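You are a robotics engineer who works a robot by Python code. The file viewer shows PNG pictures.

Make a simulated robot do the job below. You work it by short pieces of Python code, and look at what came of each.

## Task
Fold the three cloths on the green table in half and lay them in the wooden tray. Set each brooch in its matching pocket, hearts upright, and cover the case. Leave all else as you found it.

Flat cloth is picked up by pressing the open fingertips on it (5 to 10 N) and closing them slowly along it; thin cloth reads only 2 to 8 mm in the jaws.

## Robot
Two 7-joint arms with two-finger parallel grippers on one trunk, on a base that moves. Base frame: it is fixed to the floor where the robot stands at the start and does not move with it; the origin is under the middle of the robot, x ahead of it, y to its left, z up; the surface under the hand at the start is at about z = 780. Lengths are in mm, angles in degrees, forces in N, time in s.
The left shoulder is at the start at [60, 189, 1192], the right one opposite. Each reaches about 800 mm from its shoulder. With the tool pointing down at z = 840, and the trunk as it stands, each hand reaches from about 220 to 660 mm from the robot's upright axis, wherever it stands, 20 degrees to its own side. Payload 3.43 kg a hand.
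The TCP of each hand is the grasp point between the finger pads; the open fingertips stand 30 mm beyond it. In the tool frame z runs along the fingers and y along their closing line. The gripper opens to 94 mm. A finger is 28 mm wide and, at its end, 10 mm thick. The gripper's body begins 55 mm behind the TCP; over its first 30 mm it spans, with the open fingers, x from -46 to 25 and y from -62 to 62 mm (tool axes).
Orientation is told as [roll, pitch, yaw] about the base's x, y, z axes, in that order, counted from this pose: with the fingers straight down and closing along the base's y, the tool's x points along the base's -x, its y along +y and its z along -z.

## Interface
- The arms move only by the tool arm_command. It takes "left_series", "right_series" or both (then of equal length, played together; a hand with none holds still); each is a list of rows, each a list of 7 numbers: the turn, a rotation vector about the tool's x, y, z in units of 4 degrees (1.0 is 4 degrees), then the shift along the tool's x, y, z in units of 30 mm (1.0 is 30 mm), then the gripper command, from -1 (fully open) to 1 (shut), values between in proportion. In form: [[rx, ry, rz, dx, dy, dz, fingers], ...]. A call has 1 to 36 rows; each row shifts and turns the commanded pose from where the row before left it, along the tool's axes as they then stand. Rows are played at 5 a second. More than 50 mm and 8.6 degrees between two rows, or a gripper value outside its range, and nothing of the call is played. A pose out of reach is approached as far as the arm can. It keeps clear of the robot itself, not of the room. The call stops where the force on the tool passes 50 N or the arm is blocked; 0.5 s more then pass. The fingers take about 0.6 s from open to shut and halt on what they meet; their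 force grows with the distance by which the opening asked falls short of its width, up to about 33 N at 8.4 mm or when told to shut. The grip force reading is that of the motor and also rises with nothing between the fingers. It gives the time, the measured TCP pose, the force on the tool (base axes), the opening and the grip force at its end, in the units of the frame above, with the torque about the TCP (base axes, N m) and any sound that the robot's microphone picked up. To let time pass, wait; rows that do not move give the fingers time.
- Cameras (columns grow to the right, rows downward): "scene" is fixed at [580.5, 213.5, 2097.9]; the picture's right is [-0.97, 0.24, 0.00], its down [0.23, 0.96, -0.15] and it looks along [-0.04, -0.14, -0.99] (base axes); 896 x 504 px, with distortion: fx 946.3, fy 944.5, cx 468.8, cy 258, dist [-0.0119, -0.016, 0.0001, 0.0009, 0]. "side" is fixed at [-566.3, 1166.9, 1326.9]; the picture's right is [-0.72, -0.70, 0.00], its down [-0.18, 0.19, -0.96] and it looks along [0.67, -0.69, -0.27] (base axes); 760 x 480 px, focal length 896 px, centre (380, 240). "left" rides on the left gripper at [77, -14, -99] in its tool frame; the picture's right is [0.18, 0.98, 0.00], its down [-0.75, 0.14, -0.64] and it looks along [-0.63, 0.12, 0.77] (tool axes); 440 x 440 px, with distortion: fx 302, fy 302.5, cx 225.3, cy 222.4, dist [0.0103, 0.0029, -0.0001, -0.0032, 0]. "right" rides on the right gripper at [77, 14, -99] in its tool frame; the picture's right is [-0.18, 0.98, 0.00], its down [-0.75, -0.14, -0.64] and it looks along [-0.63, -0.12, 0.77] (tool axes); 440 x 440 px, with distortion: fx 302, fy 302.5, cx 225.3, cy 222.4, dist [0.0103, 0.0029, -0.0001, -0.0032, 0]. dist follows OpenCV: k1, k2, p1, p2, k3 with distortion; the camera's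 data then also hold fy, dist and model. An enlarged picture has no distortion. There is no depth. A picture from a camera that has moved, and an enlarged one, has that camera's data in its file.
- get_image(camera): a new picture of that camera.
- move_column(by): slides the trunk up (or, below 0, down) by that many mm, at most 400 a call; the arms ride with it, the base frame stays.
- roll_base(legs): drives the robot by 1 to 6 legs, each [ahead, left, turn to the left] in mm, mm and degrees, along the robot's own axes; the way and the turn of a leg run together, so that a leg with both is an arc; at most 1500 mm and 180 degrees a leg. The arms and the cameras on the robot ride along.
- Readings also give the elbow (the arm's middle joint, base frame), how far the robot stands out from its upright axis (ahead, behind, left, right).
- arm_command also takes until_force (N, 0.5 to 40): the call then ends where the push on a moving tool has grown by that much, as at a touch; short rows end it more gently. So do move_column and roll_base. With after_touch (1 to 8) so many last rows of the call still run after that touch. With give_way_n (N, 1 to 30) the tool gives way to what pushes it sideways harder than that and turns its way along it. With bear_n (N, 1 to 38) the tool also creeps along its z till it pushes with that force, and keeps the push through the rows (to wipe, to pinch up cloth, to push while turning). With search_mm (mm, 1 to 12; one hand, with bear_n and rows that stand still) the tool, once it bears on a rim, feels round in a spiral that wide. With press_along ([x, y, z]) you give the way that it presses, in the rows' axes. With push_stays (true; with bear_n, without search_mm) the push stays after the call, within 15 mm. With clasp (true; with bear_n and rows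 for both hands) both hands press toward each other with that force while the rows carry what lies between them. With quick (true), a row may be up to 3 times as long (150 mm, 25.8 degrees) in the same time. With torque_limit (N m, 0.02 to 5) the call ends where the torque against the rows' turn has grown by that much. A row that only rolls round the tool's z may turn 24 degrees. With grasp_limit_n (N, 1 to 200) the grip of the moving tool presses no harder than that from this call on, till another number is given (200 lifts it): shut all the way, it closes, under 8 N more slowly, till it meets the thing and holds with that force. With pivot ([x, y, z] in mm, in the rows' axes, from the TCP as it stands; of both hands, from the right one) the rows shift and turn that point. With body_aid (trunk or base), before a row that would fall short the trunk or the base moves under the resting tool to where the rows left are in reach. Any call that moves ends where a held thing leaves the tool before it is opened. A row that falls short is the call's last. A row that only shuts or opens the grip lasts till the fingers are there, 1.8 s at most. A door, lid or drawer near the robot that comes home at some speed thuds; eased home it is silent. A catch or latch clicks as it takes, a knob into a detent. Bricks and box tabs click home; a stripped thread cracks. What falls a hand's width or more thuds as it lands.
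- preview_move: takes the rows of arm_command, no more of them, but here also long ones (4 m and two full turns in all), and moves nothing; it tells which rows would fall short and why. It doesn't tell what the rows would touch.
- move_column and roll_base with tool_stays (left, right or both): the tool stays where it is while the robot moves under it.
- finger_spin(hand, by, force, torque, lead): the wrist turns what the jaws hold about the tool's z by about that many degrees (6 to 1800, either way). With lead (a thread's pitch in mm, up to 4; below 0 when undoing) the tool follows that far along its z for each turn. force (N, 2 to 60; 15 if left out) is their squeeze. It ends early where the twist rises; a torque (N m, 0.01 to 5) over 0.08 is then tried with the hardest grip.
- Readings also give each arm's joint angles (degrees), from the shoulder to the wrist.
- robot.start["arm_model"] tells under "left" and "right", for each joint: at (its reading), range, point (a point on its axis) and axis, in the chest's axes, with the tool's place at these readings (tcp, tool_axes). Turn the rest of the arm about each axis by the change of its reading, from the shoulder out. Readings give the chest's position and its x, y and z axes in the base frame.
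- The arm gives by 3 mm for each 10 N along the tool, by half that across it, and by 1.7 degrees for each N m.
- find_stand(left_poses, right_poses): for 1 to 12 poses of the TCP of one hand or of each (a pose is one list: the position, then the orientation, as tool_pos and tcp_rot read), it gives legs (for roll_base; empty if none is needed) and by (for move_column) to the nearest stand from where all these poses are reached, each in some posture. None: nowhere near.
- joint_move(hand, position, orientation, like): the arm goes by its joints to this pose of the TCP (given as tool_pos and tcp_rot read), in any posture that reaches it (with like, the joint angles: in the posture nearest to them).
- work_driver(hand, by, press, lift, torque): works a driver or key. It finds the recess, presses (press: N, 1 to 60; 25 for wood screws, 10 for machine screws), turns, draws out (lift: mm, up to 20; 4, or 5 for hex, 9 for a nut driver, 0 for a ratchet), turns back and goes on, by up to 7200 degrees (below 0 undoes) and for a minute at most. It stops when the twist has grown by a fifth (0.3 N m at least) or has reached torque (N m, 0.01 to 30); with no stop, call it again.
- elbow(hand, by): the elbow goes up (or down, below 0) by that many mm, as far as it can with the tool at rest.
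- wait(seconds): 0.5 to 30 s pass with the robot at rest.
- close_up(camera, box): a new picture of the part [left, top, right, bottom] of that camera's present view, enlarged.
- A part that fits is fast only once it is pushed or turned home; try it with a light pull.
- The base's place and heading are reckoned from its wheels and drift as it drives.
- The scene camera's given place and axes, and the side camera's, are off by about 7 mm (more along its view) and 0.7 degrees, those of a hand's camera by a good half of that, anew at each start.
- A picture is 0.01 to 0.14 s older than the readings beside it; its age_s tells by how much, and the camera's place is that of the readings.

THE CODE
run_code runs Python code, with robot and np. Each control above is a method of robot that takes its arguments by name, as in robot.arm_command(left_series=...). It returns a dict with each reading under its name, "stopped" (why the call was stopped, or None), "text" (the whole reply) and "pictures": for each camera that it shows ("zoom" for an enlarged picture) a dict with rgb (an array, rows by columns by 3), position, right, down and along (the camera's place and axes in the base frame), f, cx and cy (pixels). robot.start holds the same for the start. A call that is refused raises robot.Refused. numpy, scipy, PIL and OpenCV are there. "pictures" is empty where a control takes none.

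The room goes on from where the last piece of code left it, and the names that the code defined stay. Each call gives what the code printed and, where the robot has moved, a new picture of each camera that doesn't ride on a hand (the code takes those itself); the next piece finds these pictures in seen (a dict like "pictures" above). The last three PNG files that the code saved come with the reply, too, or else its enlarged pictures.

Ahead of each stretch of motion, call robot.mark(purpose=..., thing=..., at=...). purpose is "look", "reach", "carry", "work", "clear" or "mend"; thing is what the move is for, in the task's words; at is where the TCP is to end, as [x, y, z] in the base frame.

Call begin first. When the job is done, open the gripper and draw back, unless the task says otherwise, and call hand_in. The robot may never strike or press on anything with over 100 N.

Request:
begin()

```text
The code runs in /workdir/runs/start0.
time_s: 0.0
left_tool_pos: [451.4, 238.3, 1024.4]
left_tcp_rot: [0.0, -0.1, -0.3]
left_contact_force: [0.0, 0.0, 0.0]
left_ft_torque: [0.0, 0.0, 0.0]
left_width: 94.1
left_grasp_force: 0.1
left_joint angles: [7.2, 25.1, 18.7, 99.4, 0.0, 36.6, -7.5]
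left_elbow: [261.1, 213.9, 1426.0]
right_tool_pos: [336.5, -108.4, 993.5]
right_tcp_rot: [0.1, -0.5, 0.0]
right_contact_force: [0.0, 0.0, 0.0]
right_ft_torque: [0.0, 0.0, 0.0]
right_width: 94.1
right_grasp_force: 0.1
right_joint angles: [-16.2, 13.9, 26.1, 121.8, 0.0, 17.5, 16.3]
right_elbow: [219.9, -142.0, 1445.1]
trunk travel left (down, up): [-764.0, 226.0]
robot x, y, heading: [-1.3, 1.1, 0.1]
stands out: [500.0, 230.0, 300.0, 270.0]
chest position: [1.8, 0.6, 1191.7]
chest axes: [[1.0, 0.0, -0.0015], [0.0, 1.0, -0.0004], [0.0015, 0.0004, 1.0]]
at 0 s; pictures: scene, side
```

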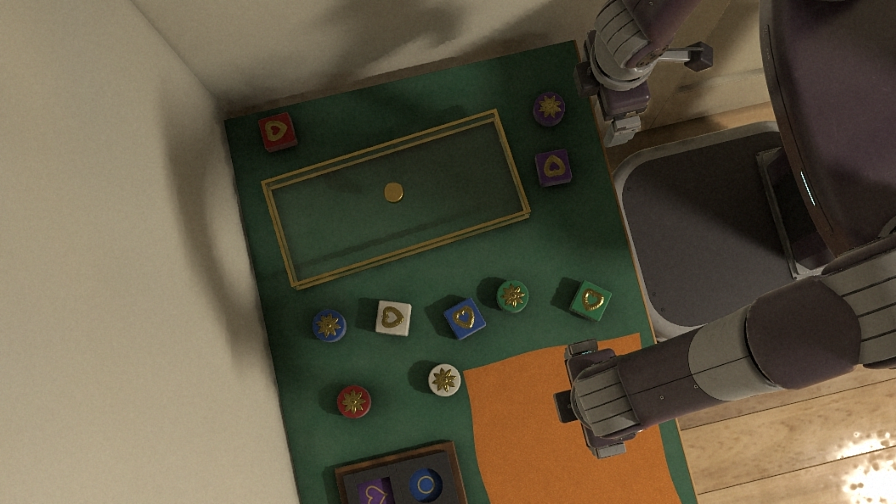

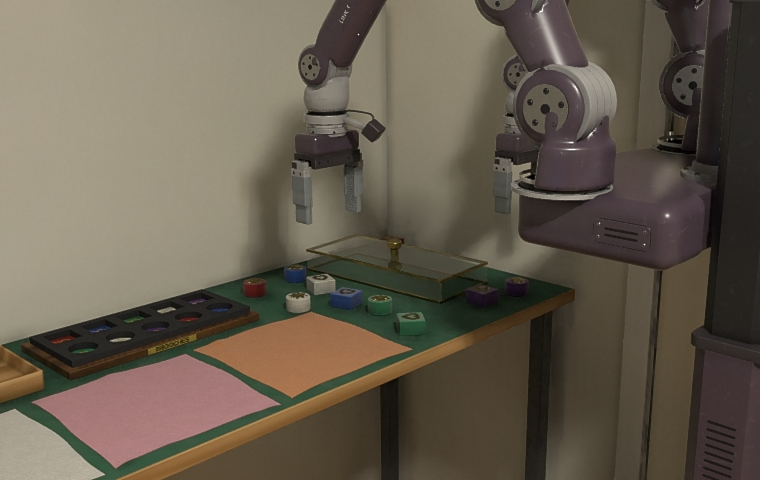

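```python
import numpy as np, cv2, json
from PIL import Image
print(robot.start.keys())
for k,v in robot.start.items():
    if k not in ('pictures','text'): print(k, v)
for c,p in robot.start['pictures'].items():
    print(c,{k:v for k,v in p.items() if k!='rgb'})
def save(p,name,scale=1):
    im=Image.fromarray(np.asarray(p['rgb'] if isinstance(p,dict) else p).astype(np.uint8))
    if scale!=1: im=im.resize((int(im.width*scale),int(im.height*scale)),Image.LANCZOS)
    im.save(name)
L0=robot.get_image(camera='left'); R0=robot.get_image(camera='right')
print(L0.keys()); print(L0['text'])
L0=L0['pictures']['left']; R0=R0['pictures']['right']
print({k:v for k,v in L0.items() if k!='rgb'})
save(L0,'L0.png',2); save(R0,'R0.png',2)
```

```text
dict_keys(['stopped', 'text', 'time_s', 'left_tool_pos', 'left_tcp_rot', 'left_contact_force', 'left_ft_torque', 'left_width', 'left_grasp_force', 'left_joint angles', 'left_elbow', 'right_tool_pos', 'right_tcp_rot', 'right_contact_force', 'right_ft_torque', 'right_width', 'right_grasp_force', 'right_joint angles', 'right_elbow', 'trunk travel left (down, up)', 'robot x, y, heading', 'stands out', 'chest position', 'chest axes', 'pictures', 'arm_model'])
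stopped None
time_s 0.0
left_tool_pos [451.4, 238.3, 1024.4]
left_tcp_rot [0.0, -0.1, -0.3]
left_contact_force [0.0, 0.0, 0.0]
left_ft_torque [0.0, 0.0, 0.0]
left_width 94.1
left_grasp_force 0.1
left_joint angles [7.2, 25.1, 18.7, 99.4, 0.0, 36.6, -7.5]
left_elbow [261.1, 213.9, 1426.0]
right_tool_pos [336.5, -108.4, 993.5]
right_tcp_rot [0.1, -0.5, 0.0]
right_contact_force [0.0, 0.0, 0.0]
right_ft_torque [0.0, 0.0, 0.0]
right_width 94.1
right_grasp_force 0.1
right_joint angles [-16.2, 13.9, 26.1, 121.8, 0.0, 17.5, 16.3]
right_elbow [219.9, -142.0, 1445.1]
trunk travel left (down, up) [-764.0, 226.0]
robot x, y, heading [-1.3, 1.1, 0.1]
stands out [500.0, 230.0, 300.0, 270.0]
chest position [1.8, 0.6, 1191.7]
chest axes [[1.0, 0.0, -0.0015], [0.0, 1.0, -0.0004], [0.0015, 0.0004, 1.0]]
arm_model {'left': {'at': [7.18, 25.12, 18.74, 99.36, -0.01, 36.56, -7.47], 'range': [[-129.0, 129.0], [-18.0, 155.0], [-26.0, 95.0], [2.0, 147.0], [-164.0, 164.0], [-115.0, 55.0], [-172.0, 172.0]], 'point': [[58.4, 188.4, -99.4], [58.2, 188.4, 0.6], [124.8, 196.7, 144.4], [258.7, 213.6, 235.1], [337.7, 223.6, 186.6], [447.2, 237.4, 39.5], [447.6, 237.5, -30.5]], 'axis': [[-0.0015, -0.0004, 1.0], [-0.1251, 0.9921, 0.0002], [-0.1251, 0.9921, 0.0002], [-0.1251, 0.9921, 0.0002], [-0.5953, -0.0752, 0.8], [-0.125, 0.9922, 0.0003], [-0.0054, -0.001, 1.0]], 'slides': [False, False, False, False, False, False, False], 'tcp': [448.3, 237.6, -165.5], 'tool_axes': [[-1.0, 0.005, -0.0054], [0.005, 1.0, 0.001], [0.0054, 0.001, -1.0]]}, 'right': {'at': [-16.23, 13.94, 26.1, 121.8, -0.04, 17.53, 16.26], 'range': [[-129.0, 129.0], [-18.0, 155.0], [-26.0, 95.0], [2.0, 147.0], [-164.0, 164.0], [-115.0, 55.0], [-172.0, 172.0]], 'point': [[58.4, -189.3, -99.6], [58.2, -189.3, 0.4], [94.7, -178.7, 154.6], [218.1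, -142.8, 254.0], [275.8, -126.0, 182.6], [331.0, -109.9, 8.0], [331.9, -109.7, -62.0]], 'axis': [[0.0015, 0.0004, -1.0], [-0.2794, 0.9602, 0.0], [-0.2794, 0.9602, 0.0], [-0.2794, 0.9602, 0.0], [0.3006, 0.0874, -0.9497], [-0.28, 0.96, -0.0003], [0.012, 0.0032, -0.9999]], 'slides': [False, False, False, False, False, False, False], 'tcp': [333.5, -109.2, -197.0], 'tool_axes': [[-0.9999, 0.0, -0.012], [0.0, 1.0, 0.0032], [0.012, 0.0032, -0.9999]]}}
scene {'position': array([ 580.5,  213.5, 2097.9]), 'right': array([-0.9714,  0.2374,  0.    ]), 'down': array([ 0.2348,  0.9606, -0.1485]), 'along': array([-0.0352, -0.1442, -0.9889]), 'f': 946.3, 'cx': 468.8, 'cy': 258.0, 'fy': 944.5, 'dist': array([-0.0119, -0.016 ,  0.0001,  0.0009,  0.    ]), 'model': 'radial', 'age_s': 0.111}
right {'position': array([ 258. ,  -93.9, 1092.3]), 'right': array([0.1859, 0.9826, 0.0054]), 'down': array([ 0.7471, -0.1449,  0.6487]), 'along': array([ 0.6382, -0.1166, -0.761 ]), 'f': 302.0, 'cx': 225.3, 'cy': 222.4, 'fy': 302.5, 'dist': array([ 0.0103,  0.0029, -0.0001, -0.0032,  0.    ]), 'model': 'radial', 'age_s': 0.103}
left {'position': array([ 374.1,  224.8, 1123.1]), 'right': array([-1.776e-01,  9.841e-01,  9.000e-04]), 'down': array([0.7526, 0.1352, 0.6445]), 'along': array([ 0.6341,  0.1152, -0.7646]), 'f': 302.0, 'cx': 225.3, 'cy': 222.4, 'fy': 302.5, 'dist': array([ 0.0103,  0.0029, -0.0001, -0.0032,  0.    ]), 'model': 'radial', 'age_s': 0.097}
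side {'position': array([-566.3, 1166.9, 1326.9]), 'right': array([-0.7179, -0.6961,  0.    ]), 'down': array([-0.1848,  0.1906, -0.9641]), 'along': array([ 0.6711, -0.6922, -0.2655]), 'f': 895.7, 'cx': 380.0, 'cy': 240.0, 'age_s': 0.095}
dict_keys(['stopped', 'text', 'taken', 'pictures'])
taken
{'position': array([ 374.1,  224.8, 1123.1]), 'right': array([-1.776e-01,  9.841e-01,  9.000e-04]), 'down': array([0.7526, 0.1352, 0.6445]), 'along': array([ 0.6341,  0.1152, -0.7646]), 'f': 302.0, 'cx': 225.3, 'cy': 222.4, 'fy': 302.5, 'dist': array([ 0.0103,  0.0029, -0.0001, -0.0032,  0.    ]), 'model': 'radial', 'age_s': 0.097}
at 0 s; pictures: L0.png, R0.png
```

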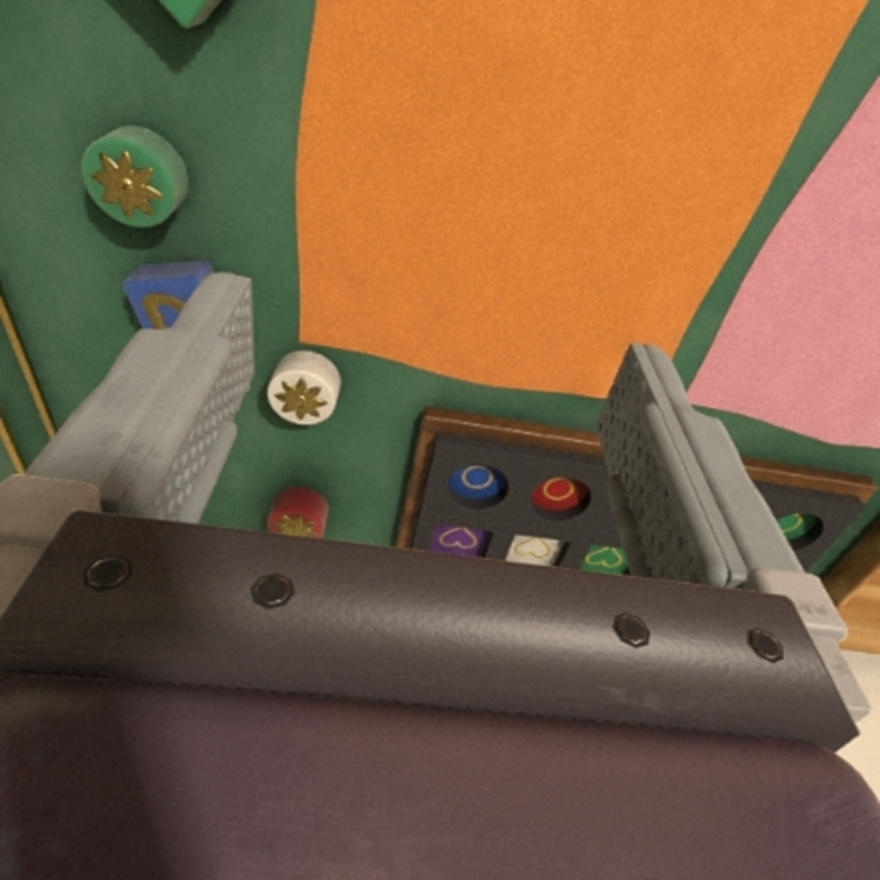

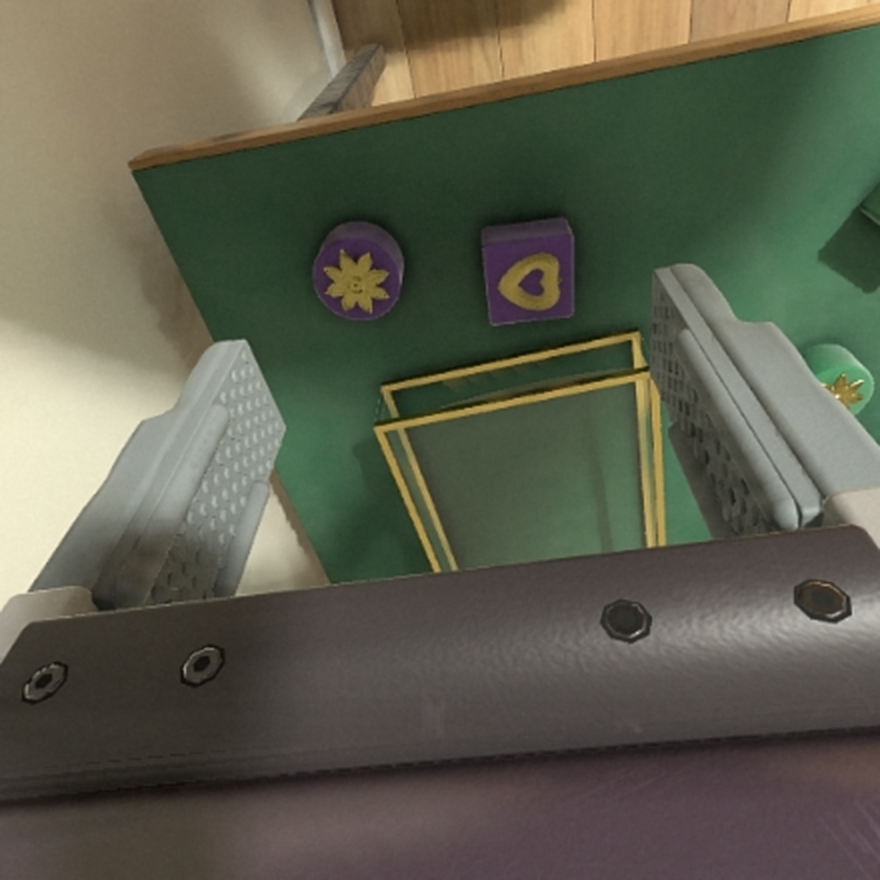

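```python
def zoom(cam,box,name=None):
    r=robot.close_up(camera=cam,box=box)
    p=r['pictures']['zoom']
    if name: save(p,name)
    return p
z1=zoom('side',[0,270,280,400],'z1.png')
z2=zoom('side',[0,300,420,480],'z2.png')
z3=zoom('side',[220,210,580,360],'z3.png')
print({k:v for k,v in z1.items() if k!='rgb'}, z1['rgb'].shape)
```

```text
{'position': array([-566.3, 1166.9, 1326.9]), 'right': array([-0.7179, -0.6961,  0.    ]), 'down': array([-0.1848,  0.1906, -0.9641]), 'along': array([ 0.6711, -0.6922, -0.2655]), 'f': 2431.2, 'cx': 1031.4, 'cy': -17.9, 'age_s': 0.095} (480, 760, 3)
at 0 s; pictures: z1.png, z2.png, z3.png
```

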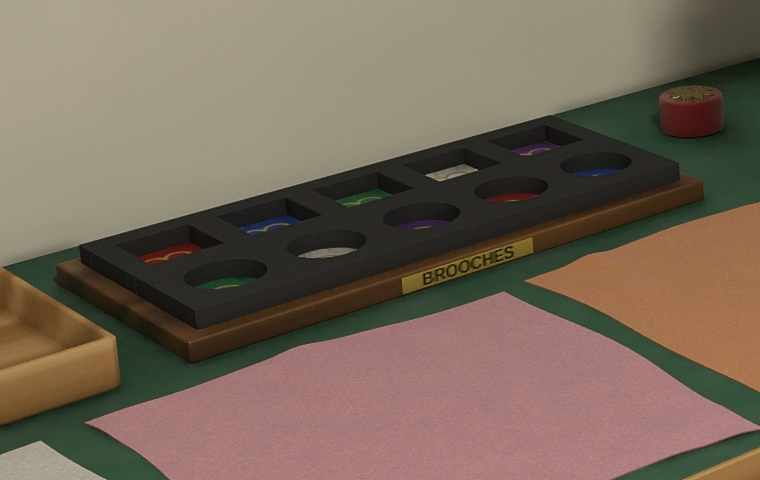

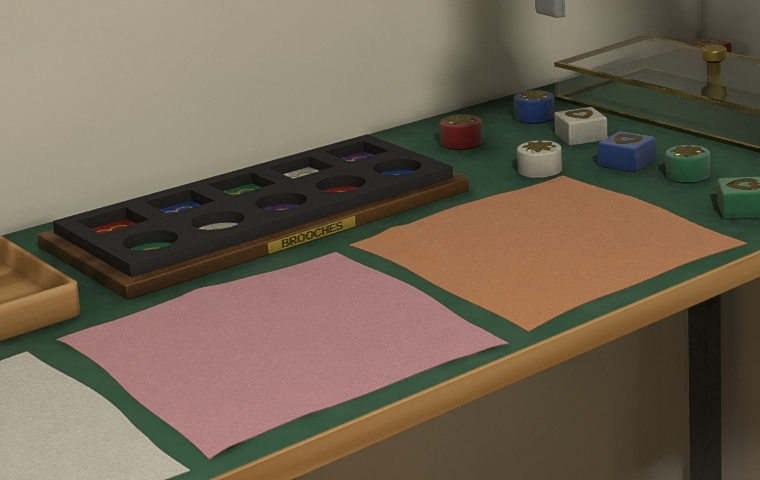

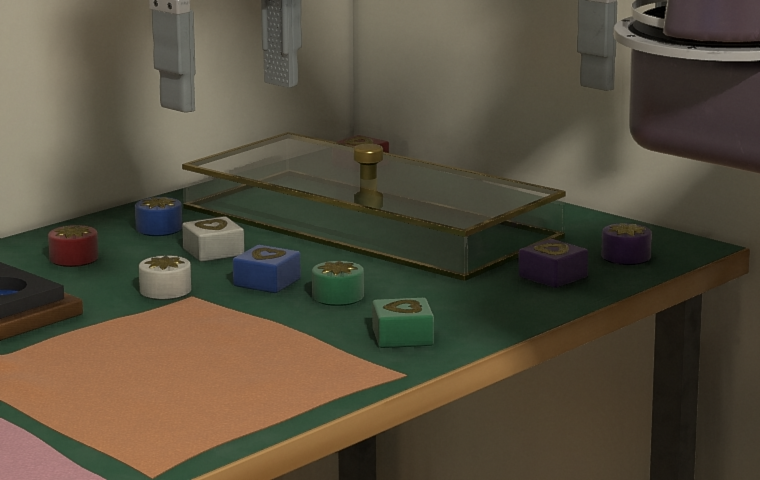

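```python
s1=zoom('scene',[290,250,640,450],'s1.png')
s2=zoom('scene',[220,70,620,300],'s2.png')
s3=zoom('scene',[300,330,720,504],'s3.png')
print({k:v for k,v in s1.items() if k!='rgb'}, s1['rgb'].shape)
```

```text
{'position': array([ 580.5,  213.5, 2097.9]), 'right': array([-0.9714,  0.2374,  0.    ]), 'down': array([ 0.2348,  0.9606, -0.1485]), 'along': array([-0.0352, -0.1442, -0.9889]), 'f': 2384.6, 'cx': 457.9, 'cy': 20.1, 'age_s': 0.111} (506, 896, 3)
at 0 s; pictures: s1.png, s2.png, s3.png
```

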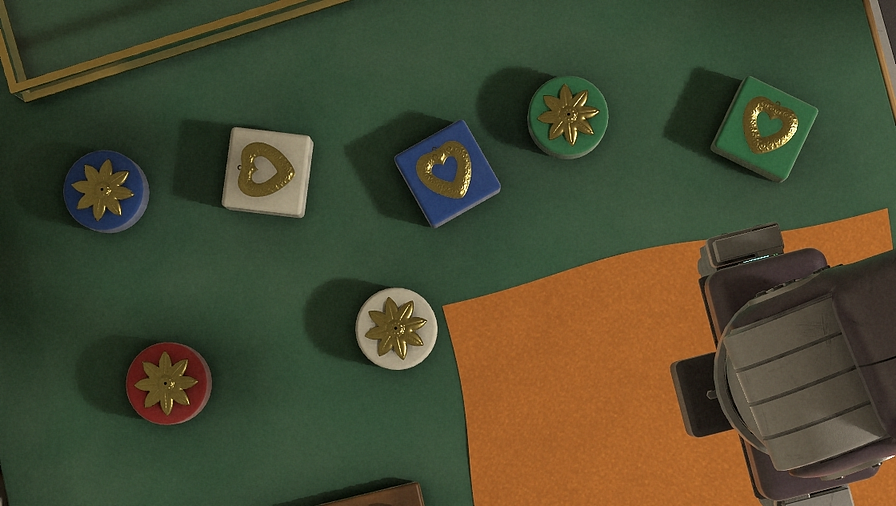

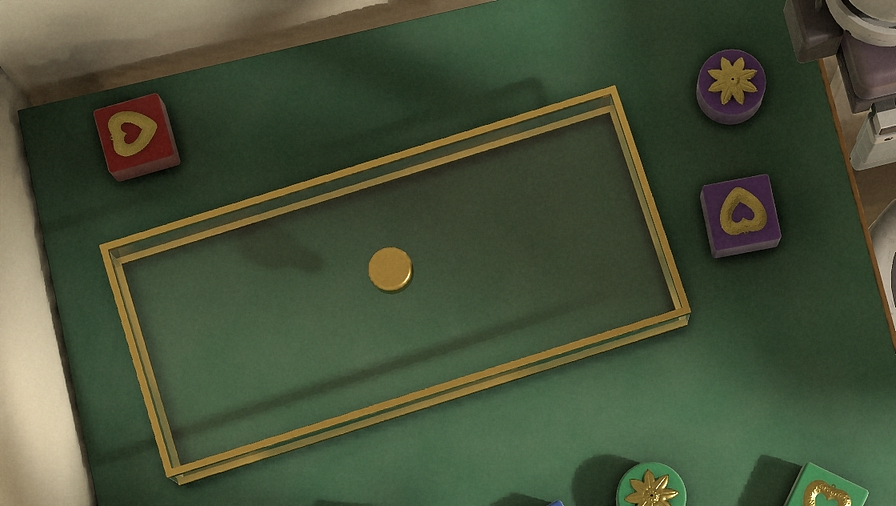

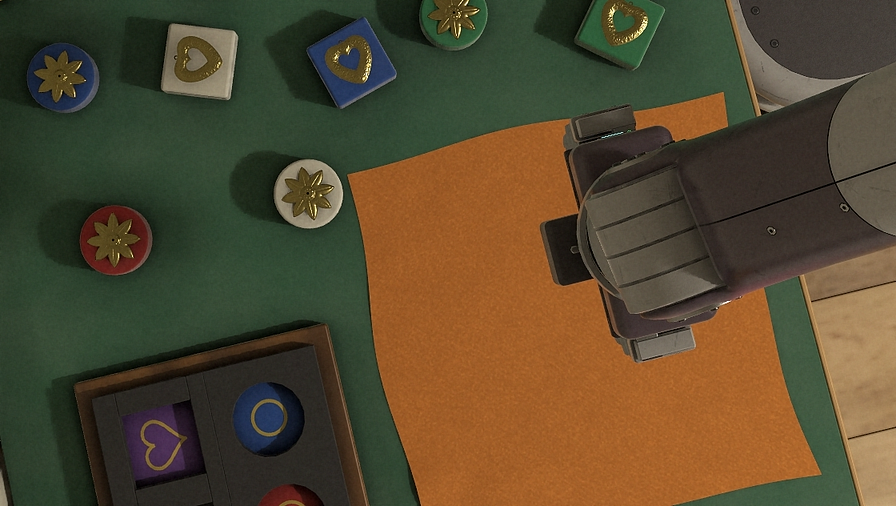

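```python
def K_of(p):
    return np.array([[p['f'],0,p['cx']],[0,p.get('fy',p['f']),p['cy']],[0,0,1.]])
def Rc_of(p):
    R=np.array([p['right'],p['down'],p['along']],float)
    u,s,vt=np.linalg.svd(R); return u@vt
def ray(p,u,v):
    d=p.get('dist',None)
    pt=cv2.undistortPoints(np.array([[[u,v]]],float),K_of(p),None if d is None else np.array(d,float))[0,0]
    r=Rc_of(p).T@np.array([pt[0],pt[1],1.]); return np.array(p['position'],float), r/np.linalg.norm(r)
def bp(p,u,v,z):
    o,r=ray(p,u,v); return o+r*(z-o[2])/r[2]
def proj(p,P):
    P=np.atleast_2d(np.array(P,float)); Q=(P-np.array(p['position']))@Rc_of(p).T
    d=p.get('dist',None)
    x=Q[:,0]/Q[:,2]; y=Q[:,1]/Q[:,2]
    if d is not None:
        k1,k2,p1,p2,k3=d; r2=x*x+y*y; k=1+k1*r2+k2*r2*r2+k3*r2**3
        x,y=x*k+2*p1*x*y+p2*(r2+2*x*x), y*k+p1*(r2+2*y*y)+2*p2*x*y
    out=np.stack([p['f']*x+p['cx'],p.get('fy',p['f'])*y+p['cy']],1)
    out[Q[:,2]<=1]=-1e4
    return out
def tri(*obs):
    A=np.zeros((3,3)); b=np.zeros(3); rs=[]
    for p,u,v in obs:
        o,r=ray(p,u,v); M=np.eye(3)-np.outer(r,r); A+=M; b+=M@o; rs.append((o,M))
    X=np.linalg.solve(A,b); return X,[round(float(np.linalg.norm(M@(X-o))),1) for o,M in rs]
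def ortho(p,z,x0,x1,y0,y1,s=1.0,grid=50,name=None):
    # picture: up=+x, left=+y
    W=int((y1-y0)*s); H=int((x1-x0)*s)
    ys=y1-(np.arange(W)+.5)/s; xs=x1-(np.arange(H)+.5)/s
    X,Y=np.meshgrid(xs,ys,indexing='ij')
    uv=proj(p,np.stack([X.ravel(),Y.ravel(),np.full(X.size,z)],1)).astype(np.float32)
    im=cv2.remap(np.asarray(p['rgb']).astype(np.uint8),uv[:,0].reshape(H,W),uv[:,1].reshape(H,W),cv2.INTER_CUBIC)
    im=np.ascontiguousarray(im)
    if grid:
        ov=im.copy()
        for x in np.arange(np.ceil(x0/grid)*grid,x1+1,grid):
            r=int((x1-x)*s); cv2.line(ov,(0,r),(W,r),(255,255,255),1)
        for y in np.arange(np.ceil(y0/grid)*grid,y1+1,grid):
            c=int((y1-y)*s); cv2.line(ov,(c,0),(c,H),(255,255,255),1)
        im=cv2.addWeighted(ov,.25,im,.75,0)
        for x in np.arange(np.ceil(x0/grid)*grid,x1+1,grid):
            r=int((x1-x)*s); cv2.putText(im,str(int(x)),(2,r-2),0,.4,(255,255,0),1)
        for y in np.arange(np.ceil(y0/grid)*grid,y1+1,grid):
            c=int((y1-y)*s); cv2.putText(im,str(int(y)),(c+2,12),0,.4,(0,255,255),1)
    if name: Image.fromarray(im).save(name)
    return im
SC=robot.start['pictures']['scene']; SD=robot.start['pictures']['side']
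ortho(SC,780,250,900,-350,550,1.3,name='o1.png')
ortho(SD,780,250,900,-350,1150,1.0,name='o2.png')
ortho(L0,780,250,900,-100,900,1.2,name='o3.png')
print('cloth corners')
print(tri((s3,348,174),(z3,195,297),(L0,150,171)))
print(tri((s3,724,92),(z3,406,376)))
print(tri((s3,821,474),(z2,529,330)))
print('knob',tri((s2,390,268),(z3,368,147)))
print('case',tri((s3,327,323),(z1,703,181),(L0,213.5,204)))
print('tableCorner',tri((SC,576,40),(z3,748,249),(R0,65,82)))
```

```text
cloth corners
(array([580.34342794, 167.72974193, 780.36341327]), [5.7, 7.9, 8.4])
(array([325.28537726, 177.62856004, 778.92107391]), [3.0, 3.0])
(array([329.19729279, 425.7607914 , 779.4374309 ]), [3.8, 3.8])
knob (array([610.86226087, -82.83113645, 851.65220008]), [3.7, 3.7])
case (array([615.25968018, 256.57153718, 790.2324628 ]), [5.5, 4.0, 5.6])
tableCorner (array([ 307.07725391, -258.51984184,  781.01523558]), [4.4, 7.4, 8.5])
at 0 s; pictures: o1.png, o2.png, o3.png
```

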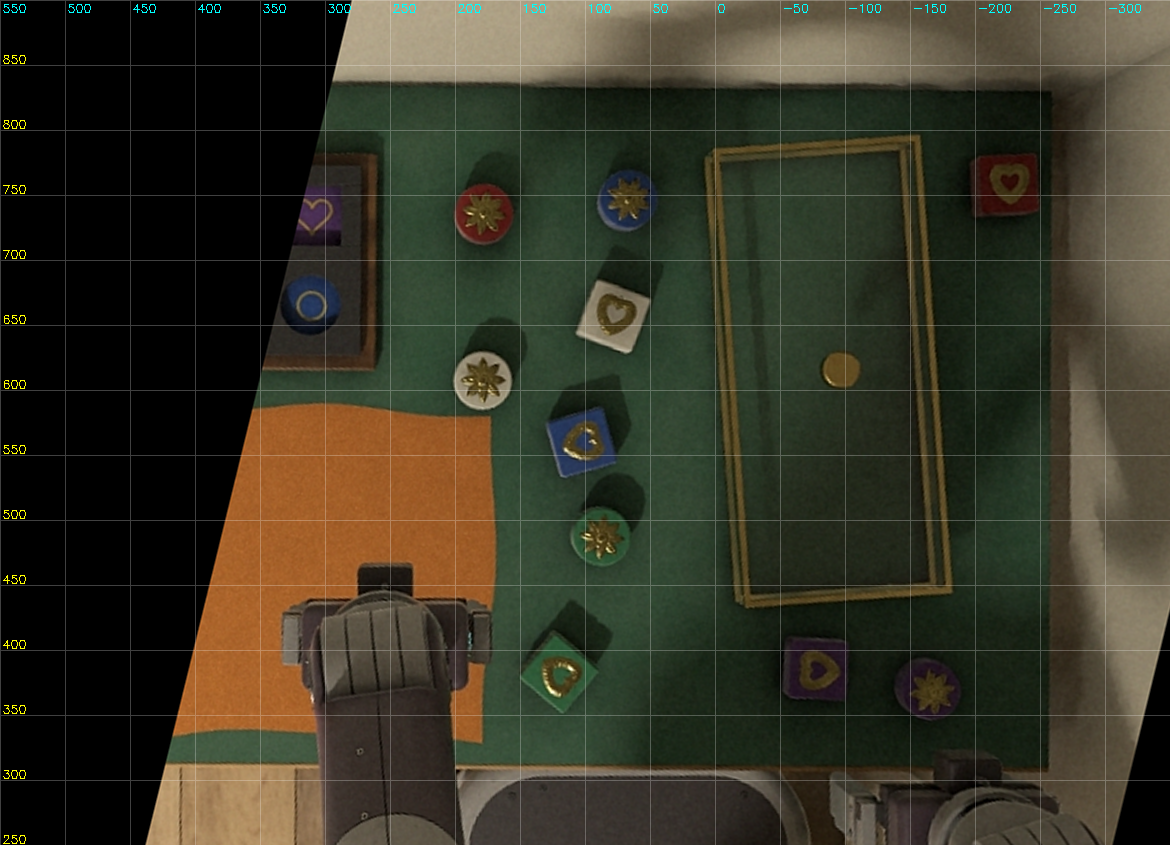

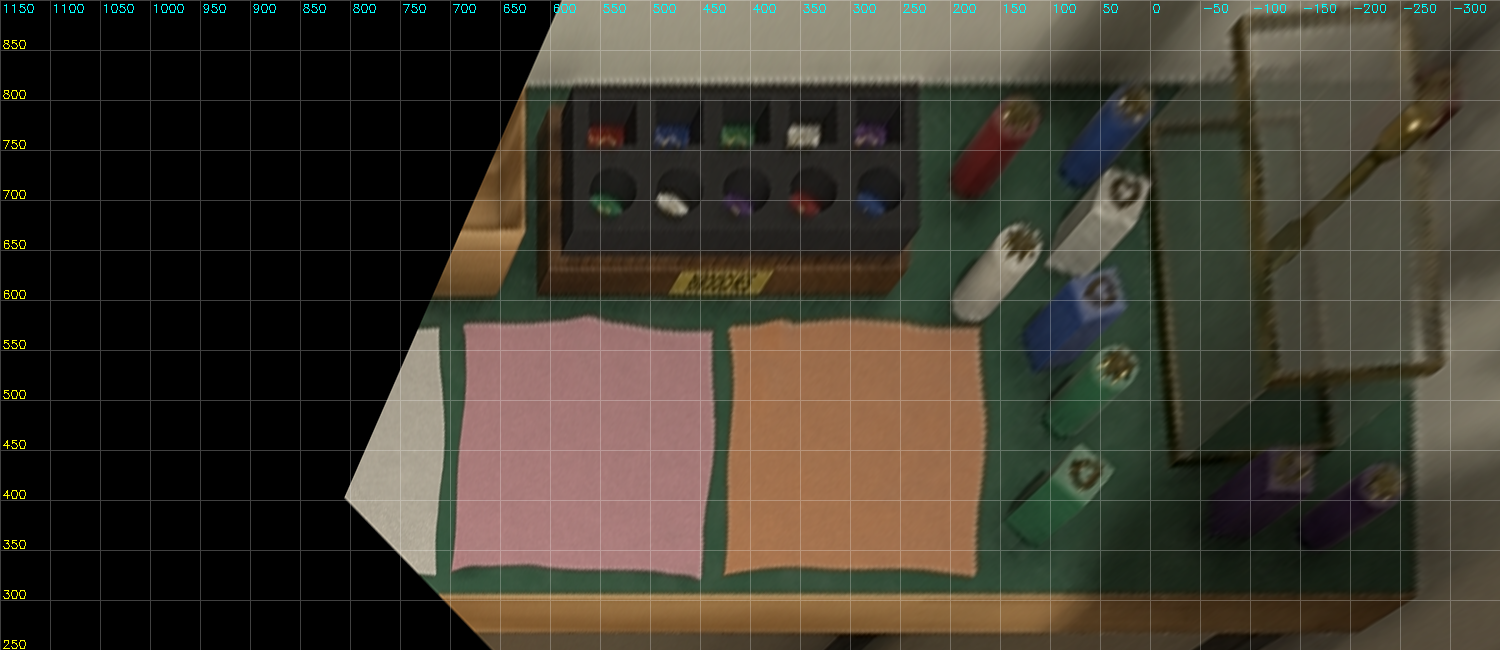

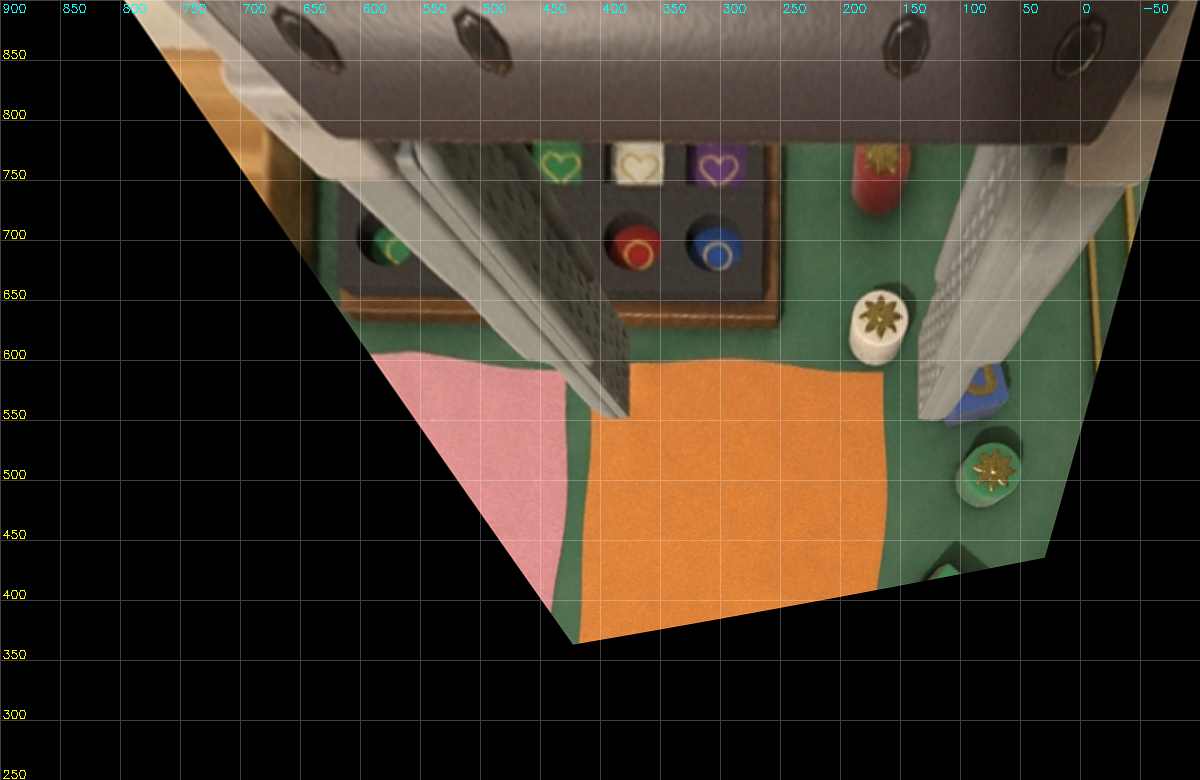

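```python
za=zoom('side',[0,330,130,412],'za.png')
zb=zoom('side',[440,100,760,480],'zb.png')
zc=zoom('scene',[560,0,896,360],'zc.png')
print('base front z=250', bp(SC,614,180,250), bp(SC,650,335,250), bp(SC,780,122,250))
print('wall foot', bp(SC,645,130,0), bp(SC,760,103,0))
print('chest', [bp(SC,u,v,1090) for u,v in [(762,20),(790,150),(835,250)]])
```

```text
base front z=250 [ 195.15393294 -140.59857963  250.        ] [207.44364938 175.75940961 250.        ] [-162.12544748 -177.26002197  250.        ]
wall foot [  43.55726549 -285.12292786    0.        ] [-230.74136307 -284.49364895    0.        ]
chest [array([ 161.1219237 , -118.17043613, 1090.        ]), array([ 173.86763679,   33.50987423, 1090.        ]), array([ 158.47221404,  151.84574544, 1090.        ])]
at 0 s; pictures: za.png, zb.png, zc.png
```

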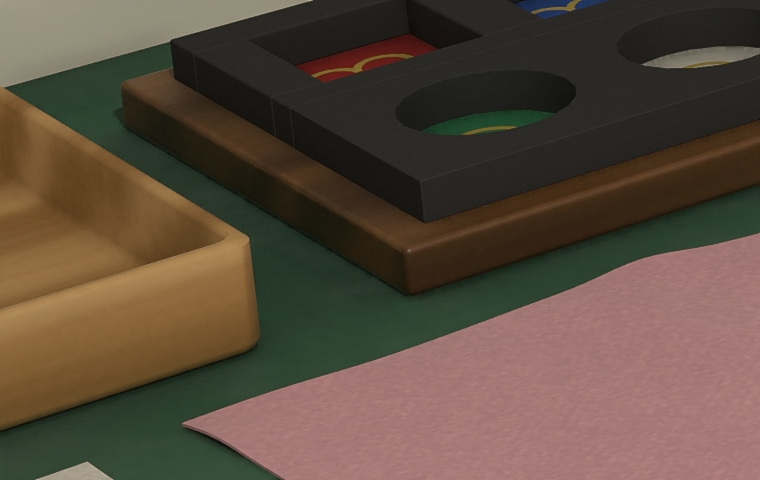

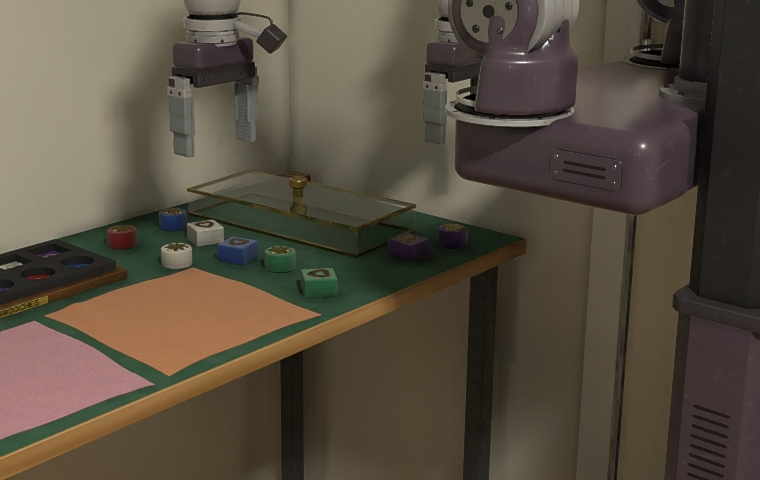

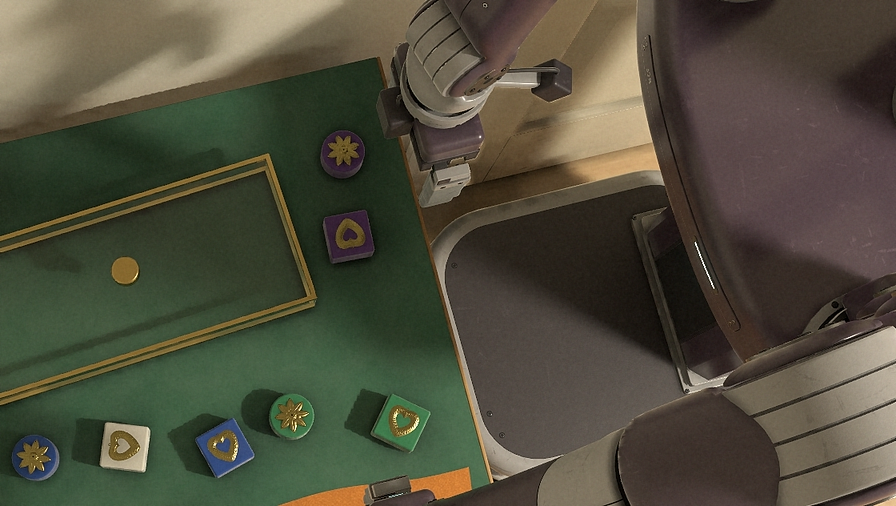

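```python
from scipy.spatial.transform import Rotation as Rot, Slerp
R0m=np.diag([-1.,1.,-1.])
def RM(rpy): return Rot.from_euler('xyz',rpy,degrees=True).as_matrix()@R0m
def RPY(R): return Rot.from_matrix(R@R0m).as_euler('xyz',degrees=True)
def Ry(a): return Rot.from_euler('y',a,degrees=True).as_matrix()
def Rz(a): return Rot.from_euler('z',a,degrees=True).as_matrix()
def Rx(a): return Rot.from_euler('x',a,degrees=True).as_matrix()
def DOWN(yaw,tilt=0): # tilt>0: fingers point ahead (+x)
    return Ry(-tilt)@Rz(yaw)@R0m
ST={k:v for k,v in robot.start.items()}
def pose(h): return np.array(ST[h+'_tool_pos'],float), RM(ST[h+'_tcp_rot'])
def gv(w): return float(np.clip(1-2*w/94.,-1,1))
GR={'left':94.,'right':94.}
def rows_from(p,R,seq):
    out=[]
    for q,Q,w in seq:
        r=Rot.from_matrix(R.T@Q).as_rotvec(degrees=True)/4
        d=R.T@(np.array(q)-p)/30
        out.append([*map(float,r),*map(float,d),gv(w)]); p=np.array(q,float);R=Q
    return out
# check convention with camera
for h,P in (('left',L0),('right',R0)):
    p,R=pose(h); print(R.T@(P['position']-p), R.T@P['right'],R.T@P['down'],R.T@P['along'])
B=np.array([180,300,0.])
def prev(sl,sr):
    kw={}
    if sl: kw['left_series']=rows_from(*pose('left'),sl)
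    if sr: kw['right_series']=rows_from(*pose('right'),sr)
    return robot.preview_move(**kw)['text']
seq=lambda s,y:[(np.array([455,y,900])-B,DOWN(s*90),60),(np.array([455,y,808])-B,DOWN(s*90),60),(np.array([455,y,970])-B,DOWN(s*90),0),(np.array([750,y,960])-B,DOWN(s*90,35),0),(np.array([660,y,825])-B,DOWN(s*90,40),0)]
print(prev(seq(-1,390),seq(1,210)))
```

```text
[ 77.05587334 -13.90455495 -98.83463834] [ 0.18274843  0.9831566  -0.00121896] [-0.7530055   0.13913873 -0.64318674] [-0.63215268  0.11851855  0.76570448]
[ 77.63482925  14.6736054  -99.45581226] [-0.18594004  0.9826051  -0.00206257] [-0.75273246 -0.14377901 -0.64240762] [-0.63153481 -0.11793769  0.76633563]
every row is in reach
at 0 s; pictures: scene, side
```

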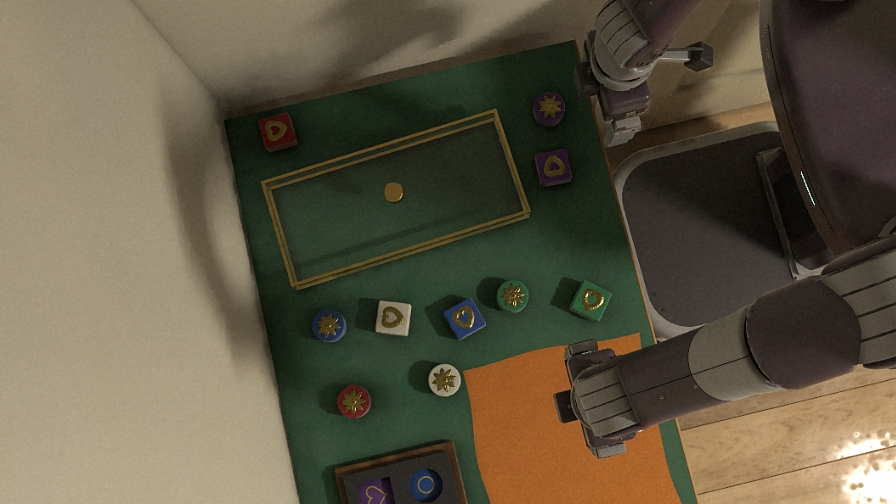

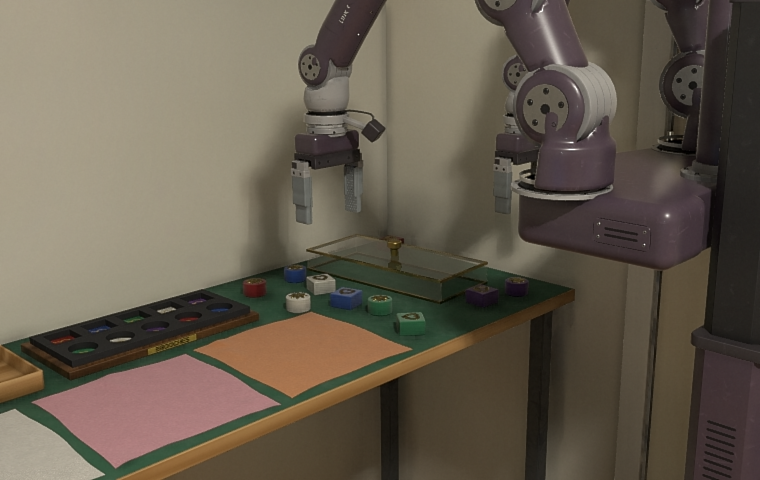

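```python
def mark_pts(p,pts,name,scale=2,col=(255,0,0)):
    im=cv2.resize(np.asarray(p['rgb']).astype(np.uint8),None,fx=scale,fy=scale,interpolation=cv2.INTER_CUBIC)
    for u,v in proj(p,pts):
        c=(int(round((u+.5)*scale-.5)),int(round((v+.5)*scale-.5)))
        cv2.drawMarker(im,c,col,cv2.MARKER_CROSS,9,1)
    if name: Image.fromarray(im).save(name)
    return im
def fing(h,w=94.1):
    p,R=pose(h)
    return [p+R@np.array([x,s*(w/2+t),z]) for x in (-14,14) for s in (-1,1) for t,z in ((0,30),(10,30),(0,0))]
fl=zoom('left',[60,90,400,310]); fr=zoom('right',[60,90,400,310])
print(fl['rgb'].shape, {k:v for k,v in fl.items() if k!='rgb'})
mark_pts(fl,fing('left'),'fl.png',3); mark_pts(fr,fing('right'),'fr.png',3)
fs=zoom('side',[270,130,540,240]); mark_pts(fs,fing('left')+fing('right'),'fs.png',2)
```

```text
(440, 440, 3) {'position': array([ 374.1,  224.8, 1123.1]), 'right': array([-1.776e-01,  9.841e-01,  9.000e-04]), 'down': array([0.7526, 0.1352, 0.6445]), 'along': array([ 0.6341,  0.1152, -0.7646]), 'f': 392.1, 'cx': 212.6, 'cy': 248.8, 'age_s': 0.097}
at 0 s; pictures: fl.png, fr.png, fs.png
```

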